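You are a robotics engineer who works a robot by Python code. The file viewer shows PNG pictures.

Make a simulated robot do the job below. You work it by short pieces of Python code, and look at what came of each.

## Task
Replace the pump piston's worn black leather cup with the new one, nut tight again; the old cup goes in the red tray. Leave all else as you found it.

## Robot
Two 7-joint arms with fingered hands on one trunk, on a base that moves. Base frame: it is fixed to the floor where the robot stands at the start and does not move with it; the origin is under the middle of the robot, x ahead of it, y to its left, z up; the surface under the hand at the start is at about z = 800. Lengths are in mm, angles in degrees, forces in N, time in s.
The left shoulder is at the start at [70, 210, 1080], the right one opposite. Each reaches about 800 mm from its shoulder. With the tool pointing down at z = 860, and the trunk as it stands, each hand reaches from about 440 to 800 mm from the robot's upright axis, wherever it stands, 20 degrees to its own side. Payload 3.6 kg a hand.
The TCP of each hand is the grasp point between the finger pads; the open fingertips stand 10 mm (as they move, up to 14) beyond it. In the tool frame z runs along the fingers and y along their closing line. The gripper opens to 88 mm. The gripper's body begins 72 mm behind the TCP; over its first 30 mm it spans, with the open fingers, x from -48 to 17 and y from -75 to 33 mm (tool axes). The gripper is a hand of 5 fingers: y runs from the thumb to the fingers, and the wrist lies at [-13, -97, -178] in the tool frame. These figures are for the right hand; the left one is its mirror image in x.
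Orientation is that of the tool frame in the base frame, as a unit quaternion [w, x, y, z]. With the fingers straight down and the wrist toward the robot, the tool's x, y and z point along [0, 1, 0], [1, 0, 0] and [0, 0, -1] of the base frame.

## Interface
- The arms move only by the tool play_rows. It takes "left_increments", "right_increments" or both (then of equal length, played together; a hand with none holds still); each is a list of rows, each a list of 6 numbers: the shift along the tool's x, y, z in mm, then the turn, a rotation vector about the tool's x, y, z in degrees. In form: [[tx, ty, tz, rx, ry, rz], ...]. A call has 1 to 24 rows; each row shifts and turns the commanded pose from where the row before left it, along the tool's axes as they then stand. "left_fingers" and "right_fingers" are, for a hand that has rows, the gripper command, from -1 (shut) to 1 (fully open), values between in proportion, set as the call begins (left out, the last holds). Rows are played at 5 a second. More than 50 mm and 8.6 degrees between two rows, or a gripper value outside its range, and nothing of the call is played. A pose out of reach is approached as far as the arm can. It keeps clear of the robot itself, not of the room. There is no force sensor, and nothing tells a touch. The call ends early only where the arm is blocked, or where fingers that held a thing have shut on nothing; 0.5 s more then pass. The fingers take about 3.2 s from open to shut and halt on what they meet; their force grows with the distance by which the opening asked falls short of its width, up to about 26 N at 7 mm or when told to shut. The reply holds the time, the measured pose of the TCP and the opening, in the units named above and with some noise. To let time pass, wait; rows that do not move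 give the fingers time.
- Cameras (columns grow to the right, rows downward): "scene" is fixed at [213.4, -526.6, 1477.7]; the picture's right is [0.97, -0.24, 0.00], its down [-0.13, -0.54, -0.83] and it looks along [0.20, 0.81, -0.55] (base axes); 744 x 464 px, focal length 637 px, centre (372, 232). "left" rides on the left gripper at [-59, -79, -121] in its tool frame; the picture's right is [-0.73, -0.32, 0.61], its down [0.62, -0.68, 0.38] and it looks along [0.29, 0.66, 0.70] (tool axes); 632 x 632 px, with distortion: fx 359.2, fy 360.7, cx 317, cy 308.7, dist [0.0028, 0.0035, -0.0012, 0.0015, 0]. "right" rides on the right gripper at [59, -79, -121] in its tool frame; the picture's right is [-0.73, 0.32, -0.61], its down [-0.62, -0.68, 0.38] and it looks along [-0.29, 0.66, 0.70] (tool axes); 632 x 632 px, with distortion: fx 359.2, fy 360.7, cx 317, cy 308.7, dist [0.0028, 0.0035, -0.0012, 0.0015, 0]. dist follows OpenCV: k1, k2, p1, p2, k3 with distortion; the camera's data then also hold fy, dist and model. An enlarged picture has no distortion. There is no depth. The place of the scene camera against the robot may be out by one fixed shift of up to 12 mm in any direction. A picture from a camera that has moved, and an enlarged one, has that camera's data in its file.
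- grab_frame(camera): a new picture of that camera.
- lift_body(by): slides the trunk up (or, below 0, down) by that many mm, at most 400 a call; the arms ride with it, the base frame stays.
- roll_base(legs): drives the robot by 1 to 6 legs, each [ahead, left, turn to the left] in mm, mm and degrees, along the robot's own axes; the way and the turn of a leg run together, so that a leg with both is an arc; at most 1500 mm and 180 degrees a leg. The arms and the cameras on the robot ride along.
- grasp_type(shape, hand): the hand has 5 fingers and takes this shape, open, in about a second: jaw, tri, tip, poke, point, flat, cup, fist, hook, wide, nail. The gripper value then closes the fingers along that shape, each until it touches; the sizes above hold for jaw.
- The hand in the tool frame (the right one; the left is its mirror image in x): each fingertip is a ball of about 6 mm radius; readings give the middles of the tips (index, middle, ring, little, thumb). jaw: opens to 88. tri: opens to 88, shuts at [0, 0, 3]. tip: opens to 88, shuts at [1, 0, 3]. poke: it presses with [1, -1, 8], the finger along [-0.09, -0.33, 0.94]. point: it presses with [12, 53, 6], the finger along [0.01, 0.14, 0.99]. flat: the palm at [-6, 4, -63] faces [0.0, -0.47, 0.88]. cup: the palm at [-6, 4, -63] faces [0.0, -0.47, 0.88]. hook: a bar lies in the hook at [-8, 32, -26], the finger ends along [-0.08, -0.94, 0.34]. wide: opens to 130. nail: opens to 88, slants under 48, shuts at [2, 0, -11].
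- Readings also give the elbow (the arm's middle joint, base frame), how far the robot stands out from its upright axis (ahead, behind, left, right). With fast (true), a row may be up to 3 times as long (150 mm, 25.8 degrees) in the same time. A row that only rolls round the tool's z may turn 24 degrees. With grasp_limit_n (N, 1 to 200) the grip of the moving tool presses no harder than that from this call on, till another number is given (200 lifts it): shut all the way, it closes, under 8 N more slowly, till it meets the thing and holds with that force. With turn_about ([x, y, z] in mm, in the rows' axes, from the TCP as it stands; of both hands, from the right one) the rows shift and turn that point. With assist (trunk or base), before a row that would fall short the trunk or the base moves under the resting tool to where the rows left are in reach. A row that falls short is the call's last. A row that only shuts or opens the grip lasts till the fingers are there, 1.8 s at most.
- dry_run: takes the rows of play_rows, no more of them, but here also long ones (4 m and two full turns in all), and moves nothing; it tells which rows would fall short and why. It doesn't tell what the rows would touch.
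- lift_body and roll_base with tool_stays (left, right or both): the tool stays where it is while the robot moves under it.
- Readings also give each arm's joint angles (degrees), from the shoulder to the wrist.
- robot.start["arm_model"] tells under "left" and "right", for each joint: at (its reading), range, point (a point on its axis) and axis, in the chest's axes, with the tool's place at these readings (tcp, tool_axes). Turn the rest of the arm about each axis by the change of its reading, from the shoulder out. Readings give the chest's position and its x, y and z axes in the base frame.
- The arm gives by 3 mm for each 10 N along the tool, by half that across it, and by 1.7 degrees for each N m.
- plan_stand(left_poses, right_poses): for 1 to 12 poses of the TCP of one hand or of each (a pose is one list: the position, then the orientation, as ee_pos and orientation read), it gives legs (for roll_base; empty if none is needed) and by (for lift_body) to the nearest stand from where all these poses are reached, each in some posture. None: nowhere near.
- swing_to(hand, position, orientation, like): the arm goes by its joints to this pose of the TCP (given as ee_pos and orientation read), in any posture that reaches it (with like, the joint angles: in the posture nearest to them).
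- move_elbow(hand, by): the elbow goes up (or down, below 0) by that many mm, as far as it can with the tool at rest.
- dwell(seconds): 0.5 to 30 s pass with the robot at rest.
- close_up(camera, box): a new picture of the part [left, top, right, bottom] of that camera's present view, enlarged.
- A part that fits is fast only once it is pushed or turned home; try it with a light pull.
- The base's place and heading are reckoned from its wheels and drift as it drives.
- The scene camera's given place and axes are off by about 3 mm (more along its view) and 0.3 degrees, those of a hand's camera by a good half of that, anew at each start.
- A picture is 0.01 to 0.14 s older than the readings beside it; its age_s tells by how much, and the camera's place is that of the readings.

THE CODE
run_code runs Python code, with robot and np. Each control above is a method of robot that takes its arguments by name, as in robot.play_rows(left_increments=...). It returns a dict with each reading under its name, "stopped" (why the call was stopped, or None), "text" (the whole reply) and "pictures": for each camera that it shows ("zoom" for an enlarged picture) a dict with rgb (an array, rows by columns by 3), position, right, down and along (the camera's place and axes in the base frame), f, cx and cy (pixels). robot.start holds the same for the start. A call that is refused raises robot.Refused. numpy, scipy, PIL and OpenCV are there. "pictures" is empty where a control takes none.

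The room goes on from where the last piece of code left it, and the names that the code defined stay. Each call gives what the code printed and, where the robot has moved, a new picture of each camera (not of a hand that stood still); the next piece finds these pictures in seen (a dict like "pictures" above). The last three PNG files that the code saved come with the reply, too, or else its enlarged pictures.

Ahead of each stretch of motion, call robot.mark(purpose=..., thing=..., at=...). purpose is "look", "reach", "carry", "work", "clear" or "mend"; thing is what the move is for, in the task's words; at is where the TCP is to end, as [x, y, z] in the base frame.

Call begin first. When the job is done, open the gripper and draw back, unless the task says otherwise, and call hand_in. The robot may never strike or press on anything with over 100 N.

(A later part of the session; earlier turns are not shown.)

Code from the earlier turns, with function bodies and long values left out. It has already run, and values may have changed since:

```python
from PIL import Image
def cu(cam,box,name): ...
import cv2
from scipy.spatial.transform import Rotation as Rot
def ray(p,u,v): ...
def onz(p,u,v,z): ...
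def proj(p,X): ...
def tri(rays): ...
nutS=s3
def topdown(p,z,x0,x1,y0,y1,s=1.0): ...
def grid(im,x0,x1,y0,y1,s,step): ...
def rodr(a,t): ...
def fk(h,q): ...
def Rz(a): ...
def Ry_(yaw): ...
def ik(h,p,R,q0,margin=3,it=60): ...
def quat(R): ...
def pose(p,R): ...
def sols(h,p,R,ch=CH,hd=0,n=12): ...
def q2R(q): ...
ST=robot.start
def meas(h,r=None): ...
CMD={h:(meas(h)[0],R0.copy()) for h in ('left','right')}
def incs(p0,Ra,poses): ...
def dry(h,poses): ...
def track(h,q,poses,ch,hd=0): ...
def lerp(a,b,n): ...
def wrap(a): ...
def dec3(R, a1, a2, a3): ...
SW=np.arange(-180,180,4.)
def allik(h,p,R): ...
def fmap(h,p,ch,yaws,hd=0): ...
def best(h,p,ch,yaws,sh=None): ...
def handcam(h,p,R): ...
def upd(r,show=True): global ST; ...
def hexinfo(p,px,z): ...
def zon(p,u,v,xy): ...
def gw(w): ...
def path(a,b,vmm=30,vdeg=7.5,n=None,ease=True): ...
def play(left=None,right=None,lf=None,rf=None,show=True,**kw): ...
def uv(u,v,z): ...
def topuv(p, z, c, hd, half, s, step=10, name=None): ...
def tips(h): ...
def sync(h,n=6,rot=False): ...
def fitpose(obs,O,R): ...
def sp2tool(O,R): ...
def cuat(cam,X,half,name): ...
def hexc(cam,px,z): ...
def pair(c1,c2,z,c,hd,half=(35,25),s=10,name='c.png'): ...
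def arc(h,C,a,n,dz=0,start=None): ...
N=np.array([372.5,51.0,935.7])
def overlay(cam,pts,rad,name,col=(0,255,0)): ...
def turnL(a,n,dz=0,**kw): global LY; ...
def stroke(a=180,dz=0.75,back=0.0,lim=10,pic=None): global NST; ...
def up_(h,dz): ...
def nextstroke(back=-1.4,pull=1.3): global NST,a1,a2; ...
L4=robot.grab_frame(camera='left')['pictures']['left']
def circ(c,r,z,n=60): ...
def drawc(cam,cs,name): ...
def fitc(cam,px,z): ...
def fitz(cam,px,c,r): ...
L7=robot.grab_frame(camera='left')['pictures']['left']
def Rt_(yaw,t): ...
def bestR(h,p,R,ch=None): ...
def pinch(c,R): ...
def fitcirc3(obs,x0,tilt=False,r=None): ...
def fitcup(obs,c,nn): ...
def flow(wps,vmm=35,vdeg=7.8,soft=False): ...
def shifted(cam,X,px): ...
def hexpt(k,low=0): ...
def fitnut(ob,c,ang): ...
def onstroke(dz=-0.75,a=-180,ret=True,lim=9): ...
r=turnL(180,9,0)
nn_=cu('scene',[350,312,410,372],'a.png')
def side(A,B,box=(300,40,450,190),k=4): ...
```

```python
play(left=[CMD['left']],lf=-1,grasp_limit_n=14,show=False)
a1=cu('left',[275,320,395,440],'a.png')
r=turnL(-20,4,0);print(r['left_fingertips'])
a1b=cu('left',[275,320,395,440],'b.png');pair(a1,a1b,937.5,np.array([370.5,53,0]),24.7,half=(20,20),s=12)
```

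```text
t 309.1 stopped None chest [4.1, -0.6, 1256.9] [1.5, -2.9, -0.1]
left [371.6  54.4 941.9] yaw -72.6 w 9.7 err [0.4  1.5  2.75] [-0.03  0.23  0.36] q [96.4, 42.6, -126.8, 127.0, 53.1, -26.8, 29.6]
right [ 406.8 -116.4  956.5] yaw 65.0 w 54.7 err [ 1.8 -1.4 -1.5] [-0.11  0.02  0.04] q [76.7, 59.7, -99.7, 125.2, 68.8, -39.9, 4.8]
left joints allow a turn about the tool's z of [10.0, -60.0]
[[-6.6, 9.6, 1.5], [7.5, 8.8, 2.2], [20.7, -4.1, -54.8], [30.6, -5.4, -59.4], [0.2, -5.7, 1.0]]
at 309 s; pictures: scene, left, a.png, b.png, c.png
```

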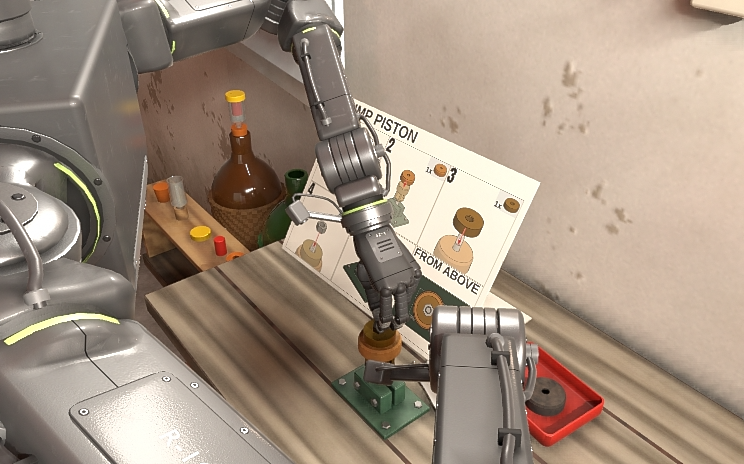

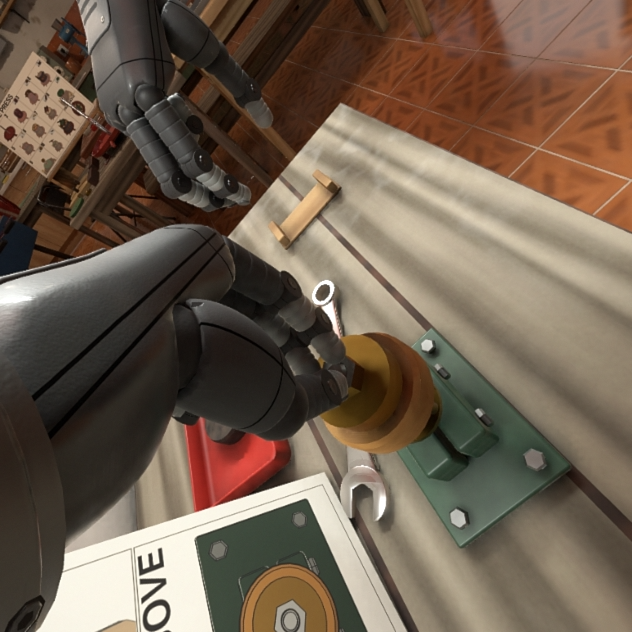

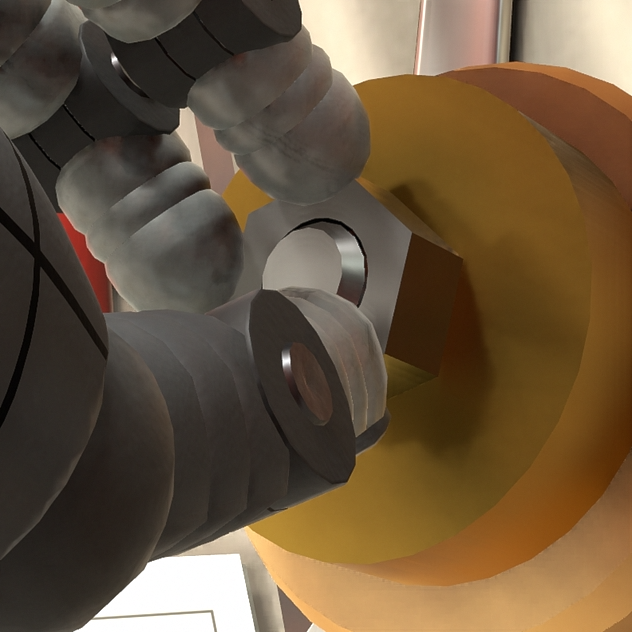

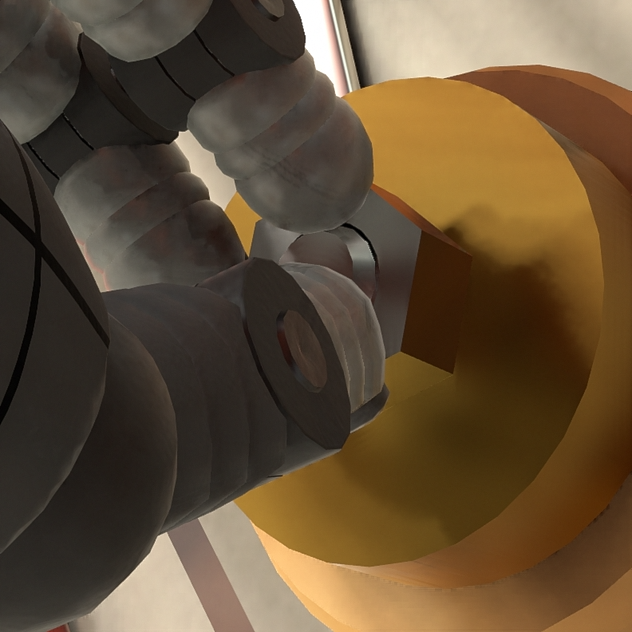

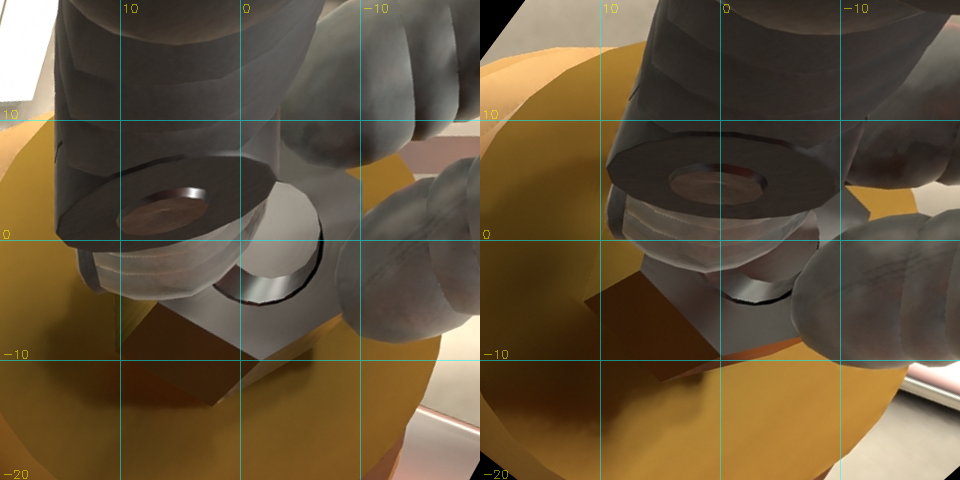

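```python
play(left=[CMD['left']],lf=gw(24),show=False)
r=play(left=[up_('left',-1.6)]*5,lf=-1,grasp_limit_n=9);print(r['left_fingertips'])
a1=cu('left',[275,320,395,440],'a.png')
r=turnL(-40,5,0);print(r['left_fingertips'])
a1b=cu('left',[275,320,395,440],'b.png');pair(a1,a1b,937.5,np.array([370.5,53,0]),24.7,half=(20,20),s=12)
```

```text
t 312.0 stopped None chest [3.8, -0.3, 1258.4] [1.5, -2.9, -0.1]
left [370.5  53.8 938.1] yaw -72.8 w 8.5 err [-0.7   0.9   0.55] [-0.03  0.23  0.25] q [95.8, 42.4, -126.9, 126.7, 52.7, -26.5, 29.6]
right [ 405.7 -116.1  957.8] yaw 65.0 w 54.7 err [ 0.7 -1.1 -0.2] [-0.11  0.02  0.04] q [76.7, 59.7, -99.7, 125.1, 68.9, -39.9, 4.8]
left joints allow a turn about the tool's z of [10.0, -60.0]
[[-8.0, 12.1, 4.2], [7.1, 12.4, 2.5], [21.3, -5.9, -50.8], [30.1, -6.8, -56.5], [0.3, -12.3, 2.8]]
t 313.7 stopped None chest [3.0, 0.5, 1256.3] [1.5, -2.9, -0.1]
left [370.   54.8 937.8] yaw -112.7 w 8.4 err [-1.2   1.9   0.25] [-0.04  0.36  0.27] q [91.1, 38.9, -118.5, 112.4, 115.2, -38.7, -60.2]
right [ 405.9 -115.8  957.7] yaw 65.0 w 54.7 err [ 0.9 -0.8 -0.3] [-0.11  0.02  0.04] q [76.8, 59.7, -99.7, 125.2, 68.9, -39.9, 4.8]
left joints allow a turn about the tool's z of [150.0, -20.0]
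[[-6.3, 9.8, 4.3], [8.0, 10.8, 3.0], [20.5, -4.2, -54.7], [31.1, -5.4, -59.2], [-3.6, -9.8, 2.5]]
at 314 s; pictures: scene, left, a.png, b.png, c.png
```

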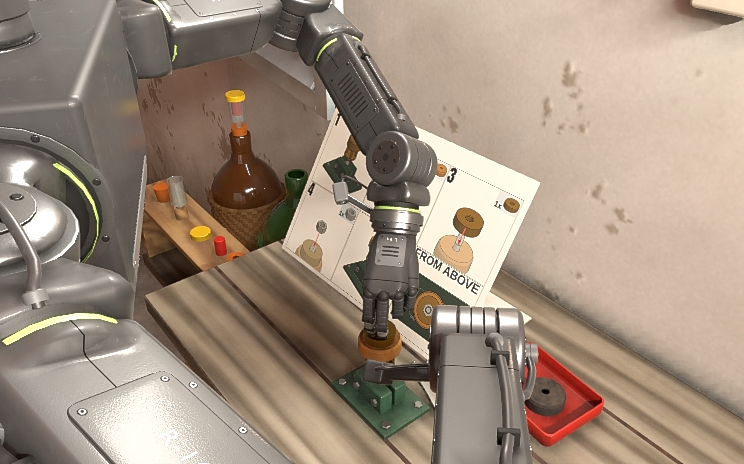

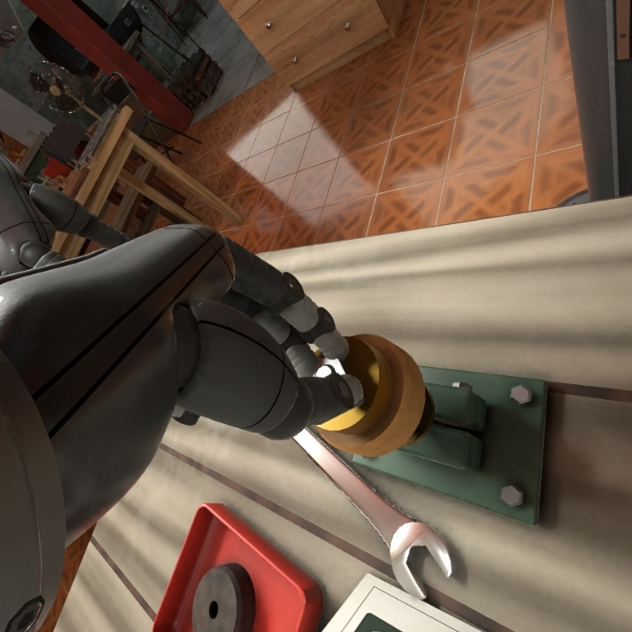

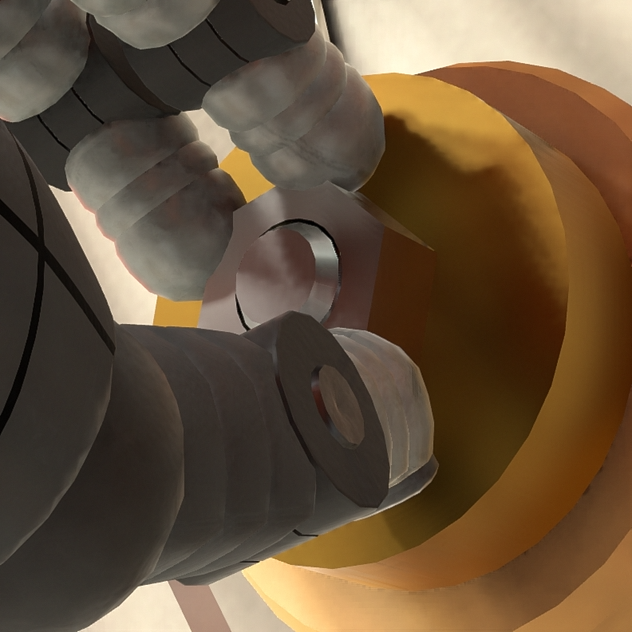

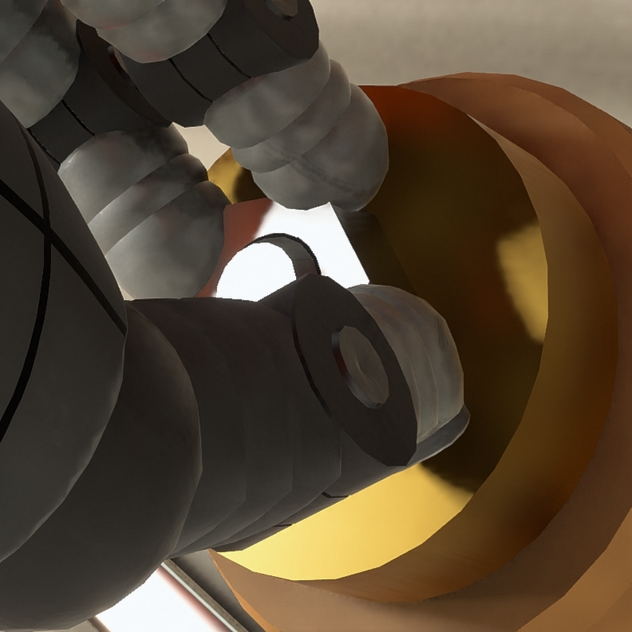

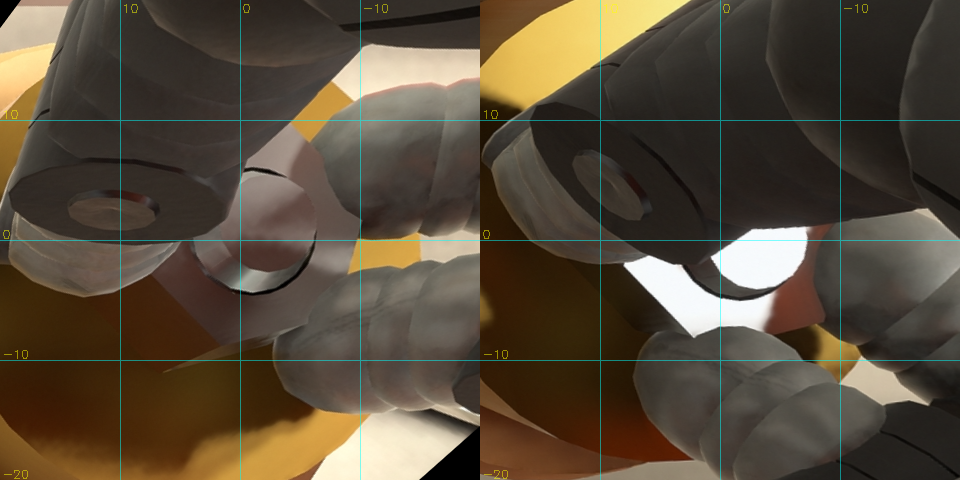

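```python
chs=np.array(ST['chest position'])
L8=seen['left'];R8=robot.grab_frame(camera='right')['pictures']['right']
g1=cu('right',[205,370,285,450],'a.png');g2=cu('right',[205,190,285,270],'b.png')
def Rflat(hh):  # right hand, thumb on top, tool x along heading hh
    x=Rz(hh)[:,0];y=np.array([0,0,-1.]);return np.c_[x,y,np.cross(x,y)]
def bestR(h,p,R,ch=None):
    o=allik(h,np.array(p)-(chs if ch is None else ch),R)
    if o is None: return 'far'
    Q,mg,E=o;s=''
    for b in range(2):
        i=np.argmax(mg[b]);ok=SW[mg[b]>0]
        if mg[b,i]>0: s+=f' | b{b} ({ok.min():.0f}..{ok.max():.0f}) m{mg[b,i]:.0f} {Q[b,i].round().astype(int)}'
    return s
for hh in (-30,-10,10,30,50,60): print('tighten',hh,bestR('right',N-93*Rz(hh)[:,0],Rflat(hh)))
for y in (50,70,90,110): print('take',y,bestR('right',[451,-90,915],Rt_(y,-90)))
for ph in (20,32): print('cradle',bestR('right',uv(335,-400,828),Ry_(-66)@Rot.from_euler('x',ph,degrees=True).as_matrix()),(Ry_(-66)@Rot.from_euler('x',ph,degrees=True).as_matrix())[:,1])
print('left ring',bestR('left',[451,-90,810],Ry_(2)));print('left ring tilt',bestR('left',[451,-90,810],Rt_(2,-15)))
for y in (2,-20,-40): print('left hang',y,bestR('left',[451,-90,1012],Rt_(y,-50)))
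```

```text
tighten -30  | b0 (-52..124) m13 [-34  -8 -32 131  13 -63 134]
tighten -10  | b0 (-12..124) m12 [-15  17 -35 132  39 -68 139] | b1 (-12..124) m12 [ -15   17  -35  132 -141   68  -41]
tighten 10  | b0 (24..128) m19 [ 11  39 -50 125  70 -59 132] | b1 (24..128) m19 [  11   39  -50  125 -110   59  -48]
tighten 30  | b0 (48..120) m31 [ 53  46 -90 113 108 -49 105] | b1 (48..132) m31 [ 53  46 -90 113 -72  49 -75]
tighten 50  | b0 (72..128) m24 [  79   35 -118   98  139  -57   72] | b1 (72..136) m24 [  83   33 -123   98  -37   55 -110]
tighten 60  | b0 (88..132) m16 [  85   27 -125   89  146  -65   61] | b1 (88..136) m18 [  87   25 -129   89  -30   63 -122]
take 50  | b0 (-44..44) m33 [ -9  12 -43 105 -87 -48  -1] | b1 (-44..-32) m8 [ -25  -15  -18  105   54   16 -164]
take 70  | b0 (-40..88) m33 [-20  10 -25 111 -96 -10   7] | b1 (-40..88) m24 [-24   1 -17 111 -22   2 -74]
take 90  | b0 (20..128) m33 [  -8   35  -38  111 -122  -10   54] | b1 (-28..128) m33 [-20  12 -13 111 -80  20  -4]
take 110  | b0 (40..136) m39 [  37   55  -90  105 -124  -32   80] | b1 (-20..136) m39 [-12  23 -14 105 -67  39  -5]
cradle  | b0 (88..136) m18 [  84   41 -126   97   63  -63  136] | b1 (88..136) m18 [  84   41 -126   97 -117   63  -44] [ 0.38 -0.86 -0.34]
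cradle  | b0 (80..136) m24 [  80   46 -119   93   74  -57  121] | b1 (80..136) m24 [  80   46 -119   93 -106   57  -59] [ 0.34 -0.77 -0.53]
left ring  | b0 (-20..136) m15 [  77   -8 -129   83   39  -66  122] | b1 (-20..136) m15 [  77   -8 -129   83 -141   66  -58]
left ring tilt  | b0 (-28..136) m22 [  73    3 -124   90   22  -59  131] | b1 (-28..136) m11 [  81   -4 -136   90 -153   54  -36]
left hang 2  | b0 (-24..144) m24 [ 47  29 -73 120  15 -57 109] | b1 (32..52) m0 [  30   21  -55  120 -164   61  -91]
left hang -20  | b0 (-4..140) m34 [ 44  29 -62 110  51 -45  65] | b1 (-4..140) m34 [  44   29  -62  110 -129   45 -115]
left hang -40  | b0 (16..144) m47 [ 67  30 -85  97 102 -32  25] | b1 (16..144) m24 [  95   23 -123   97    1   12  147]
at 314 s; pictures: a.png, b.png
```

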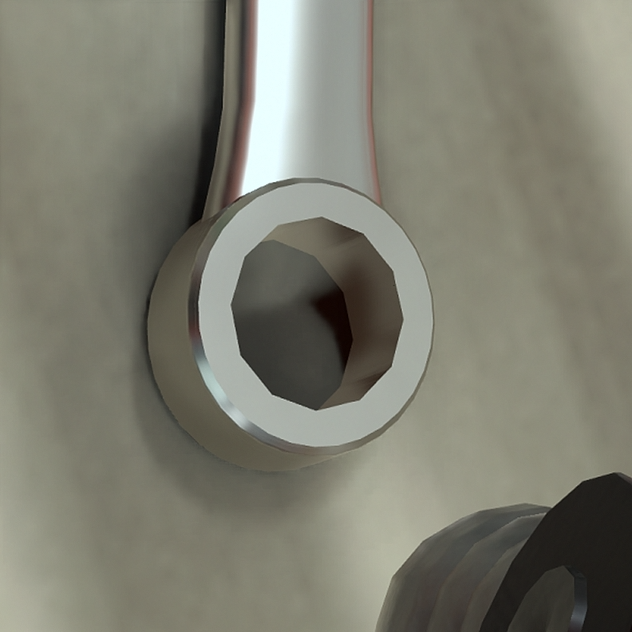

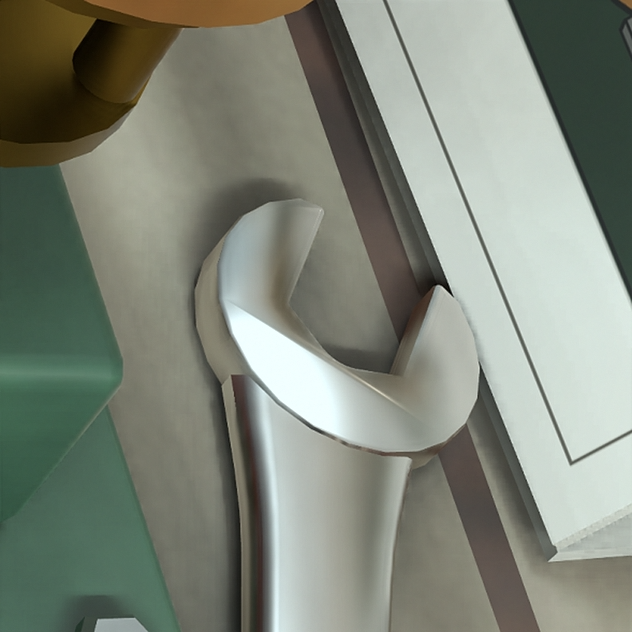

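```python
g3=cu('left',[293,262,353,322],'a.png')
RG,e=tri([ray(L8,323.3,292.3),ray(g1,317,313)]);print(RG,e,fitc(g1,[(188,318),(310,178),(435,318),(315,456)],RG[2]))
HD=onz(g2,335,400,807);print(HD,np.degrees(np.arctan2(*(HD-RG)[1::-1])))
RW=(np.array([405,-265,905.]),Rt_(85,-90))
TK=(np.array([478,-95,918.]),Rt_(90,-90))
Rcr=Ry_(-66)@Rot.from_euler('x',28,degrees=True).as_matrix()
w=[CMD['right'],RW,TK,(TK[0]+[-40,-60,30],TK[1]),(N-125*Rz(50)[:,0],Rflat(50)),(N-93*Rz(50)[:,0],Rflat(50)),(N-93*Rz(20)[:,0],Rflat(20)),(uv(335,-400,828),Rcr)]
pp=[]
for a,b,n in zip(w[:-1],w[1:],(6,2,1,7,1,2,4)): pp+=lerp(a,b,n)
print(dry('right',pp)['text'].split('\n')[0])
w=[CMD['left'],up_('left',30),(RG+[0,0,40],Ry_(2)),(RG,Ry_(2)),(np.array([478,-95,1014.]),Rt_(0,-50))]
pp=[]
for a,b,n in zip(w[:-1],w[1:],(1,8,1,6)): pp+=lerp(a,b,n)
print(dry('left',pp)['text'].split('\n')[0])
```

```text
[378.32 -95.2  860.7 ] [49.19196804811266, 49.19196804811244] [ 429.02 -109.24   11.36]
[443.07  72.14 807.  ] 68.84787553439111
every row is in reach
every row is in reach
at 314 s; pictures: scene, a.png
```

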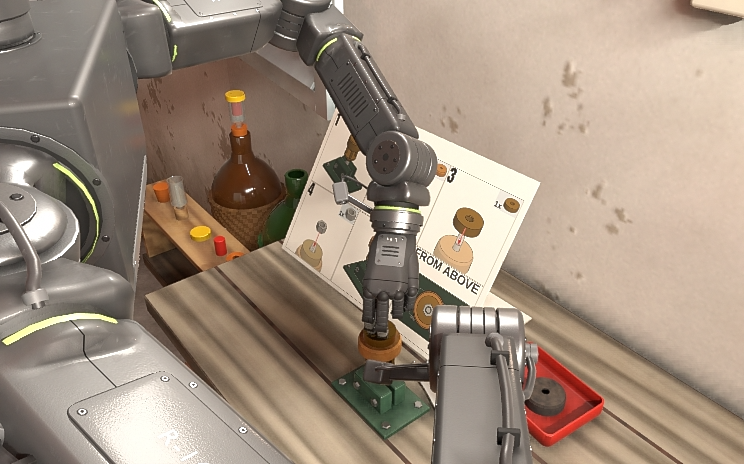

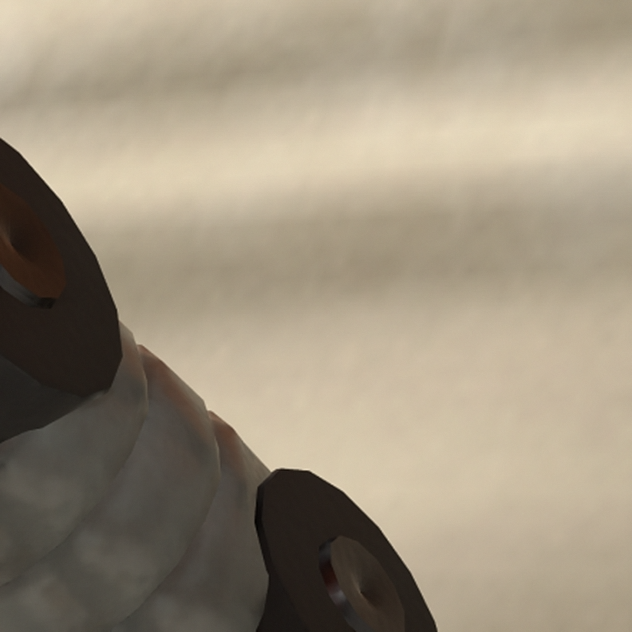

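```python
RG,e=tri([ray(L7,432.5,156),ray(L4,478,213),ray(g1,317,313)]);print(RG,e,fitc(g1,[(188,318),(310,178),(435,318),(315,456)],RG[2]))
assert max(e)<3
print(np.degrees(np.arctan2(*(HD-RG)[1::-1])))
robot.mark(purpose='clear',thing='nut',at=(CMD['left'][0]+[0,0,30]).tolist())
play(left=[CMD['left']],lf=gw(28),show=False)
play(left=path(CMD['left'],up_('left',30),vmm=12),show=False)
robot.mark(purpose='mend',thing='spanner',at=RG.tolist())
upd(robot.grasp_type(shape='tip',hand='left'),False)
pl=flow([CMD['left'],(np.array([420,-20,955.]),Ry_(-55)),(RG+[0,8,70],Ry_(-8)),(RG+[0,2,22],Ry_(2))],vmm=25)
pr=flow([CMD['right'],(np.array([405,-235,945.]),Rt_(72,-30)),RW],vmm=30);print(len(pl),len(pr))
print(dry('left',pl)['text'].split('\n')[0],dry('right',pr)['text'].split('\n')[0])
for k in (0,3,6,9,12,15,len(pl)-1):
    a=pl[min(k,len(pl)-1)];b=pr[min(k,len(pr)-1)]
    A=a[0]+np.array([[0,0,0],[0,50,-30],[13,-97,-178],[-59,-79,-121],[15,-20,-90]])@a[1].T;Bq=b[0]+np.array([[0,0,0],[0,50,-30],[-13,-97,-178],[59,-79,-121],[-15,-20,-90]])@b[1].T
    print(k,np.linalg.norm(A[:,None]-Bq[None],axis=2).min().round())
```

```text
[453.04 -96.93 812.25] [0.3777806134888838, 0.5650505858771877, 0.2838817201422282] [452.94 -97.35  13.87]
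93.37343871730356
17 14
left hand would fall short: row 15, 16, 17 (row 15: the arm would meet the other arm; short by 19.0 mm and 6.0 degrees; the last pose is in reach with the trunk moved by -100.0 mm; with assist the robot looks for a place from which the rows are in reach) every row is in reach
0 110.0
3 145.0
6 149.0
9 160.0
12 151.0
15 85.0
16 75.0
at 317 s; pictures: scene, left
```

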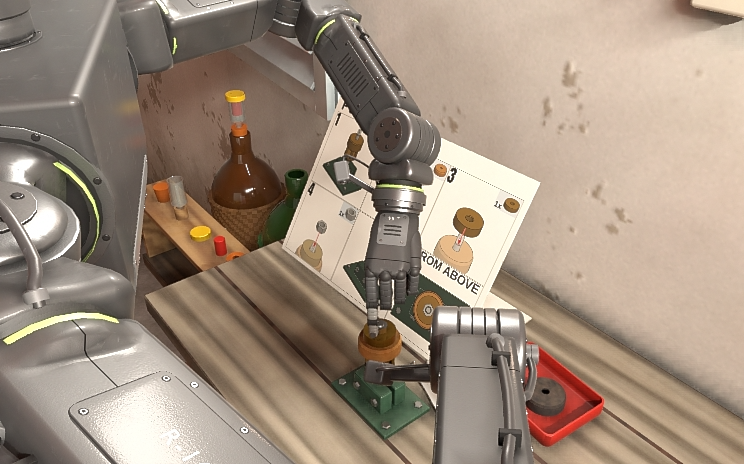

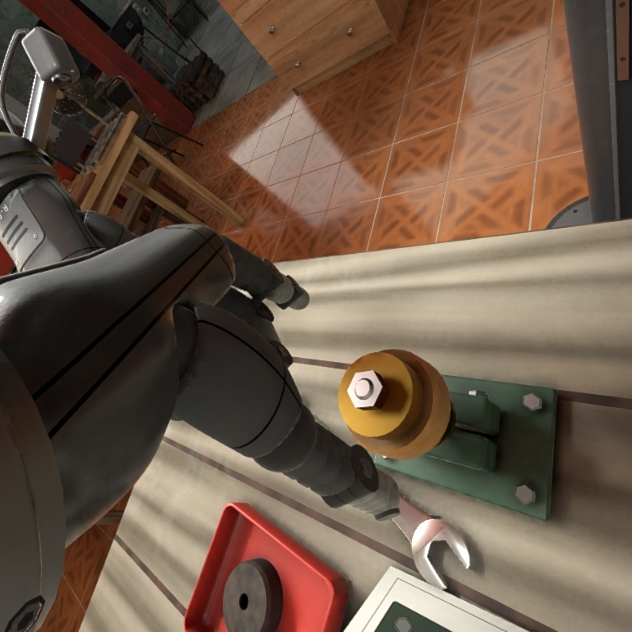

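```python
nutFT=cuat('left',N,45,'c.png')
RW=(np.array([410,-288,908.]),Rt_(85,-90))
pr=flow([CMD['right'],(np.array([407,-250,945.]),Rt_(72,-30)),RW],vmm=33)
pl=flow([CMD['left'],(np.array([420,-20,955.]),Ry_(-55)),(RG+[0,8,70],Ry_(-8)),(RG+[0,2,18],Ry_(3))],vmm=25)
r=play(left=pl,right=pr,lf=gw(42),rf=gw(34));print(r['left_fingertips'])
a1=cuat('left',RG,75,'a.png');a2=cuat('right',RG+[0,0,8],45,'b.png')
```

```text
t 322.5 stopped None chest [1.8, -2.0, 1256.3] [1.5, -2.9, -0.1]
left [451.3 -92.3 829. ] yaw 3.2 w 41.2 err [-1.74  2.63 -1.25] [0.31 0.49 0.16] q [64.4, 0.9, -108.6, 85.6, 27.1, -78.8, 106.4]
right [ 411.8 -287.3  907.6] yaw 85.1 w 33.5 err [ 1.8  0.7 -0.4] [0.25 0.23 0.06] q [36.7, 74.9, -104.2, 107.7, -105.6, -57.6, 69.7]
left joints allow a turn about the tool's z of [80.0, -40.0]
right joints allow a turn about the tool's z of [120.0, -100.0]
[[-0.4, 27.4, 3.2], [7.7, -3.2, -40.1], [20.6, -6.7, -46.0], [30.9, -7.3, -51.7], [0.4, -28.2, 3.0]]
at 323 s; pictures: scene, right, left, c.png, a.png, b.png
```

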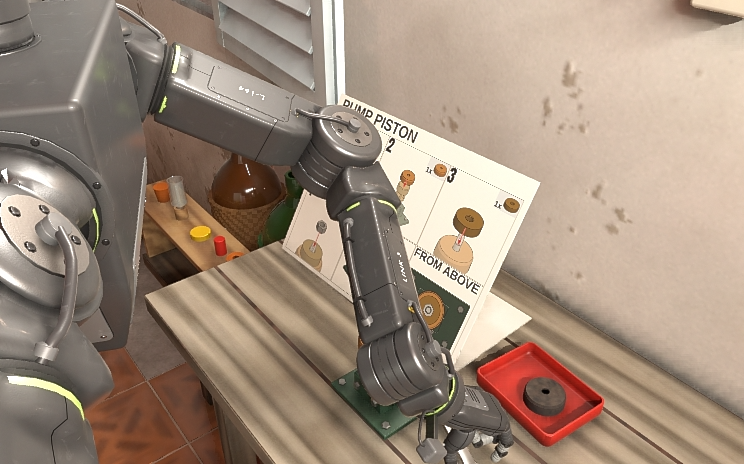

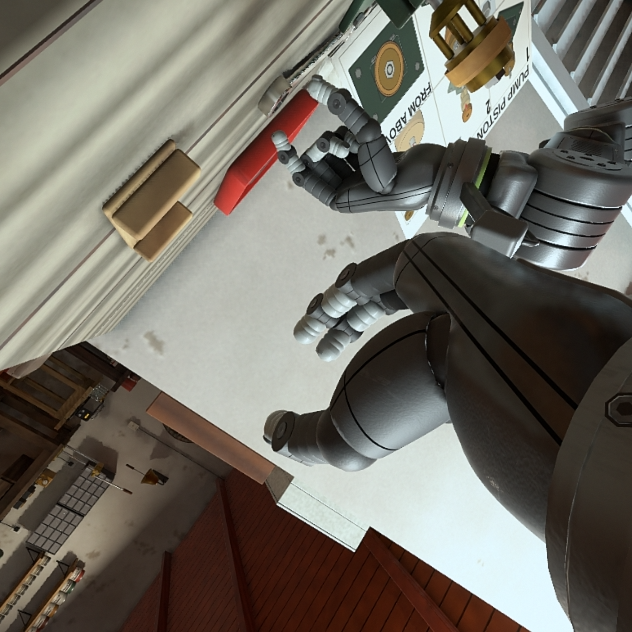

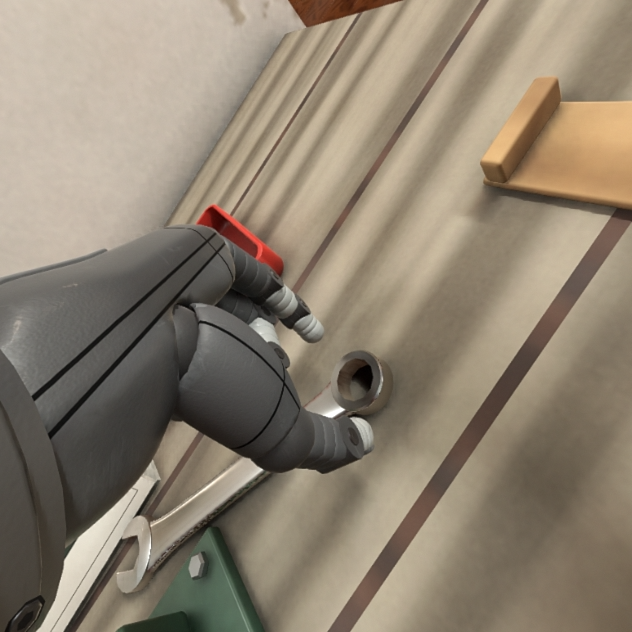

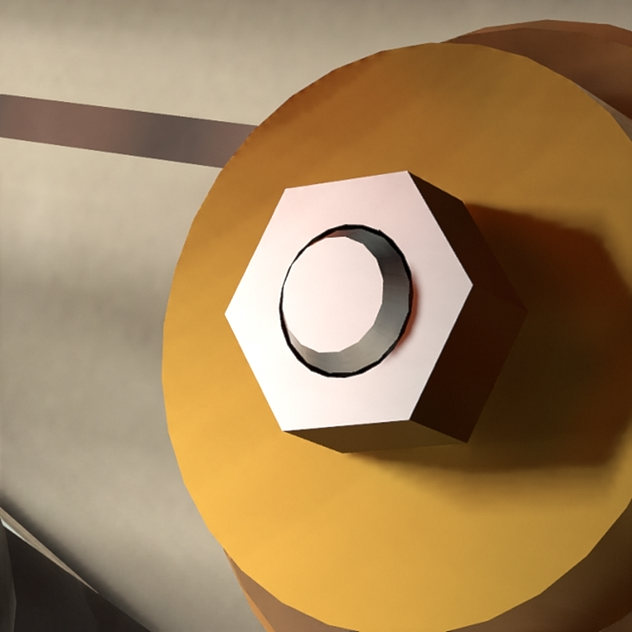

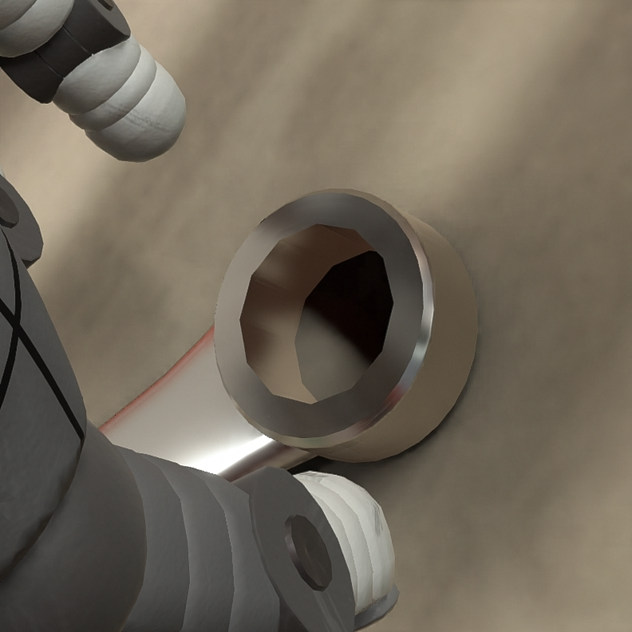

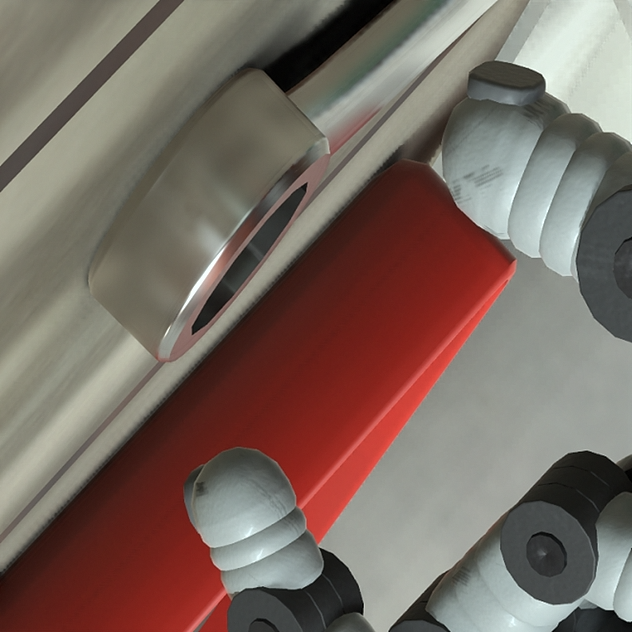

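```python
hexc(nutFT,[(286,188),(408,171),(473,285),(409,420),(284,431)],937.5)
Xr,e=tri([ray(a1,316,314),ray(a2,250,258)]);print(Xr,e)
Ti,e=tri([ray(a1,133,110),ray(a2,243,498)]);print(Ti,e)
Tt,e=tri([ray(a1,330,540),ray(a2,503,160)]);print(Tt,e,tips('left')[[0,4]])
d=Xr+2.0*Rz(93.4)[:,0]+[0,0,-4.6]-(Ti+Tt)/2;print(d)
assert np.abs(d[:2]).max()<6 and -22<d[2]<-14
r=play(left=path(CMD['left'],(CMD['left'][0]+d,CMD['left'][1]),vmm=7),lf=gw(36));print(r['left_fingertips'])
a1=cuat('left',RG,75,'a.png');a2=cuat('right',RG,45,'b.png')
```

```text
ang [8.92 8.71 8.95 8.6  9.34] AF 16.973170033970533
[454.49 -96.2  810.64] [0.023283604012174157, 0.023283604012098905]
[481.76 -90.6  824.03] [0.45186721541699554, 0.4518672154171895]
[426.45 -95.19 825.36] [0.005678315482451578, 0.005678315482559317] [[478.65 -91.17 825.57]
 [423.1  -93.44 826.24]]
[  0.26  -1.31 -18.66]
t 323.8 stopped None chest [1.8, -2.1, 1256.3] [1.5, -2.9, -0.1]
left [452.5 -95.6 810.7] yaw 3.2 w 36.3 err [-0.8   0.64 -0.89] [0.31 0.49 0.16] q [62.3, -0.2, -109.3, 82.2, 25.6, -76.8, 106.4]
right [ 411.  -288.9  906.5] yaw 85.1 w 33.5 err [ 1.  -0.9 -1.5] [0.25 0.23 0.06] q [36.8, 74.8, -104.1, 107.6, -105.6, -57.5, 69.8]
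left joints allow a turn about the tool's z of [80.0, -40.0]
[[0.7, 23.9, 4.1], [8.0, -3.2, -39.7], [20.6, -6.7, -46.0], [30.9, -7.3, -51.7], [-0.6, -24.5, 1.8]]
at 324 s; pictures: scene, left, a.png, b.png
```

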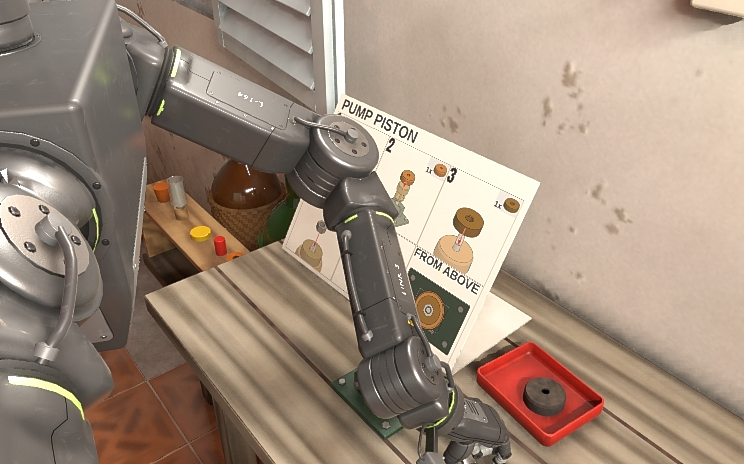

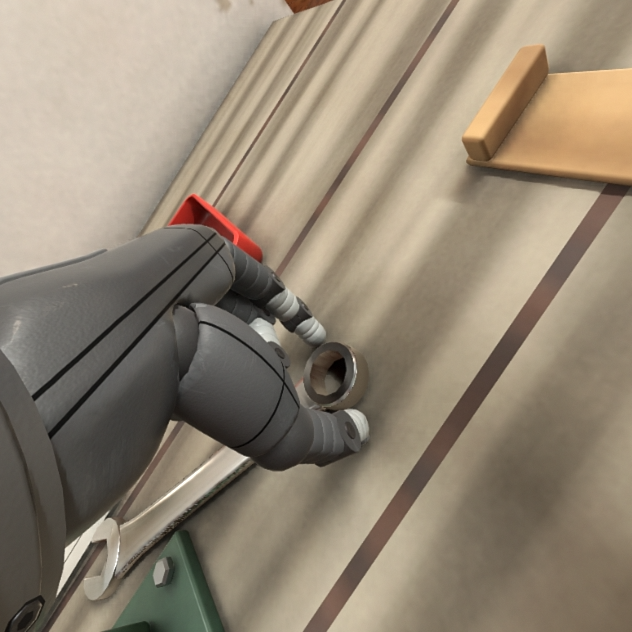

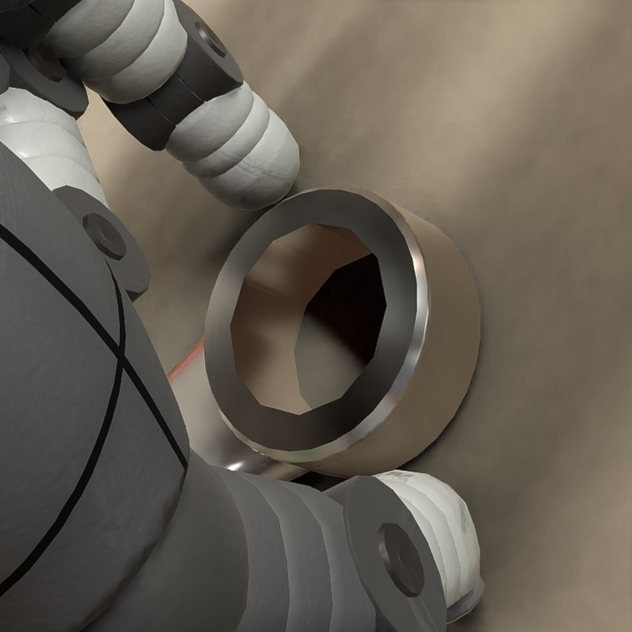

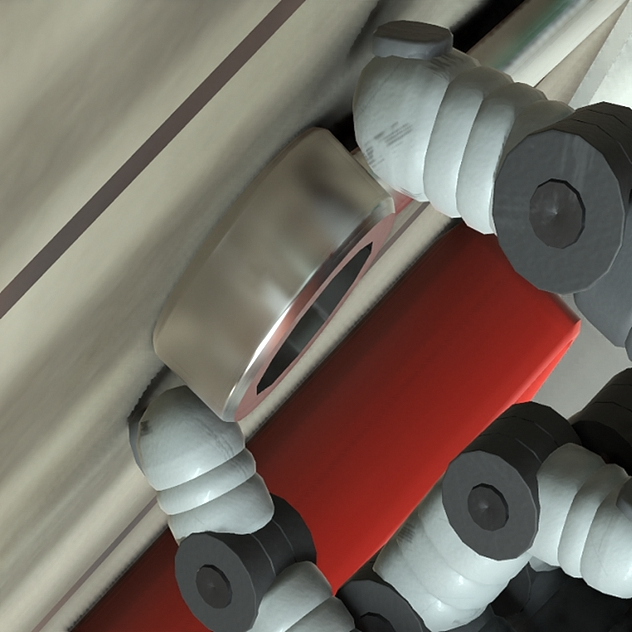

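```python
r=play(left=[CMD['left']],lf=-1,grasp_limit_n=7);print(r['left_fingertips'])
LB=[265,310,405,450];a1=cu('left',LB,'a.png')
BO=np.array([0,0,3.]);c0=CMD['left'][0]+CMD['left'][1]@BO
r=play(left=[pinch(c0+[s*6,-s*6,s*28],Rt_(3+s*1.5,-7*s)) for s in (0.06,0.2,0.45,0.75,1)]);print(r['left_fingertips'])
a1=cu('left',LB,'b.png');a2=cuat('right',meas('left')[0],45,'c.png')
```

```text
t 325.5 stopped None chest [1.9, -2.0, 1256.3] [1.5, -2.9, -0.1]
left [452.5 -95.2 810.3] yaw 3.2 w 19.8 err [-0.8   1.04 -1.29] [0.31 0.49 0.16] q [62.3, -0.2, -109.3, 82.1, 25.6, -76.8, 106.4]
right [ 411.  -288.9  906.5] yaw 85.1 w 33.5 err [ 1.  -0.9 -1.5] [0.25 0.23 0.06] q [36.8, 74.8, -104.1, 107.6, -105.6, -57.5, 69.8]
left joints allow a turn about the tool's z of [80.0, -40.0]
[[-1.2, 15.1, 3.6], [7.0, -3.6, -46.0], [21.0, -6.8, -51.0], [30.2, -5.4, -55.5], [0.3, -17.2, 1.7]]
t 327.1 stopped None chest [3.5, -1.7, 1256.5] [1.5, -2.9, -0.1]
left [ 458.1 -101.6  838.2] yaw 4.4 w 19.8 err [-1.17  0.27 -1.37] [ 0.33  0.45 -0.06] q [63.7, 3.7, -106.2, 88.0, 24.4, -75.1, 110.2]
right [ 411.1 -288.9  906.6] yaw 85.1 w 33.5 err [ 1.1 -0.9 -1.4] [0.42 0.23 0.06] q [36.7, 74.6, -104.2, 107.3, -105.7, -57.7, 69.9]
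left joints allow a turn about the tool's z of [160.0, -60.0]
[[-1.2, 15.1, 3.6], [6.6, -2.0, -49.1], [21.4, -4.4, -54.9], [30.9, -5.4, -58.8], [0.3, -17.2, 1.7]]
at 327 s; pictures: scene, left, a.png, b.png, c.png
```

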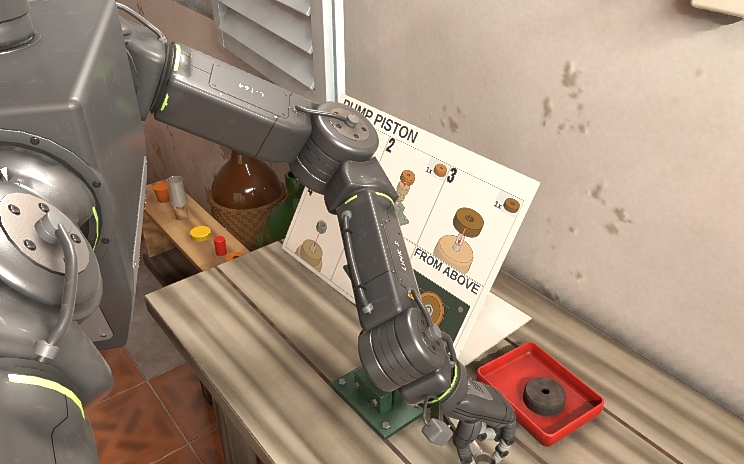

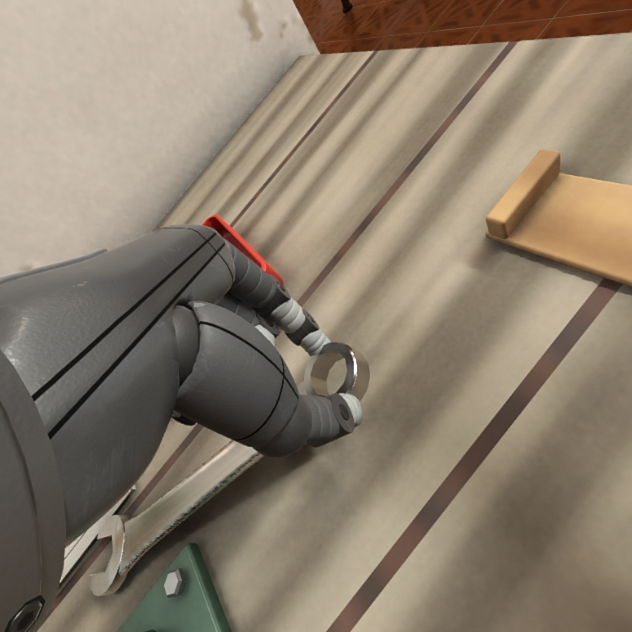

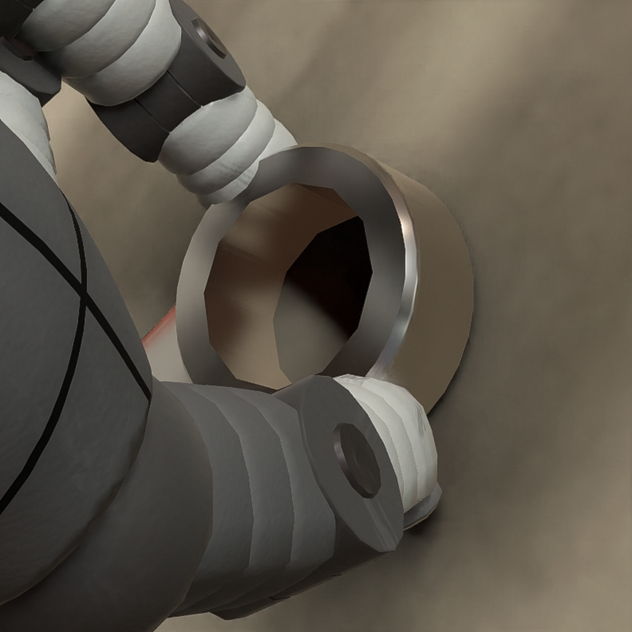

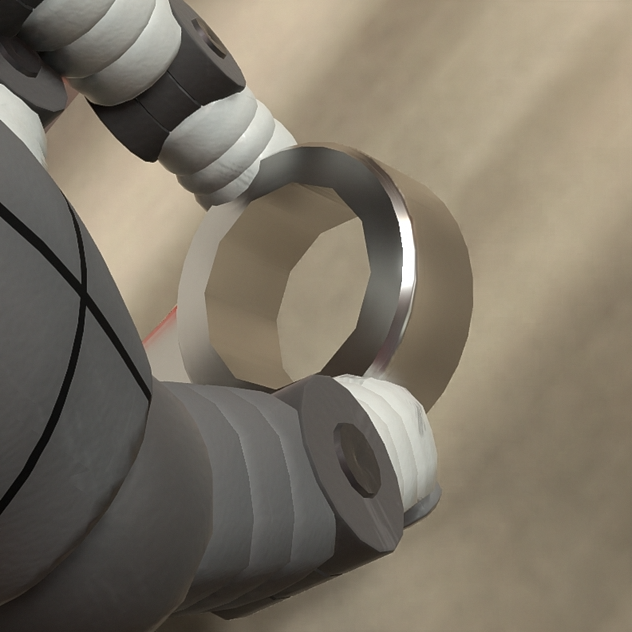

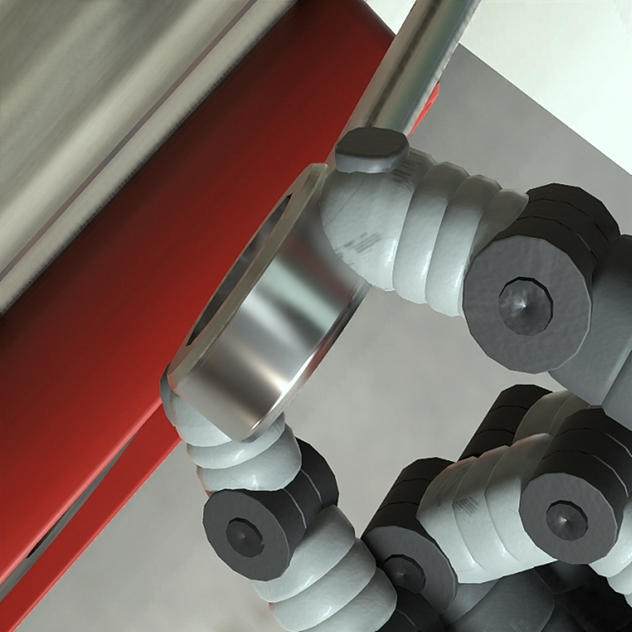

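```python
robot.mark(purpose='mend',thing='spanner',at=[480,-105,1018])
hs=[32,41,53,66,80,94,108,122,136,149,161,171,180,187,192,196,199,202,206,210,212]
pp=[]
for h in hs:
    al=np.degrees(np.arcsin(min(1,h/200)));t=al-1 if al<50 else 49+15*(1-np.exp(-(al-50)/15))
    s=min(1,(h-28)/80);pp.append(pinch(c0+[6+21*s,-6-3*s,h],Rt_(4.5+2*np.sin(np.pi*min(1,(h-28)/150)),-t)))
print(dry('left',pp)['text'].split('\n')[0])
r=play(left=pp);print(r['left_fingertips'])
a1=cu('left',LB,'a.png');a2=cuat('right',meas('left')[0]-[0,0,100],150,'b.png');a3=cuat('scene',meas('left')[0]-[0,0,100],90,'c.png')
```

```text
every row is in reach
t 331.7 stopped None chest [3.0, -1.0, 1257.1] [1.5, -2.9, -0.1]
left [ 478.5 -101.8 1020.6] yaw 4.7 w 19.5 err [-1.59  0.78 -1.36] [0.08 0.48 0.15] q [56.2, 30.3, -84.7, 114.2, 2.5, -42.4, 136.3]
right [ 411.  -288.8  906.5] yaw 85.1 w 33.5 err [ 1.  -0.8 -1.5] [0.25 0.23 0.06] q [36.7, 74.7, -104.2, 107.3, -105.7, -57.7, 70.0]
left joints allow a turn about the tool's z of [340.0, -100.0]
[[-1.2, 15.1, 3.6], [6.6, -2.0, -49.1], [21.4, -4.4, -54.9], [30.9, -5.4, -58.8], [0.3, -17.2, 1.7]]
at 332 s; pictures: scene, left, a.png, b.png, c.png
```

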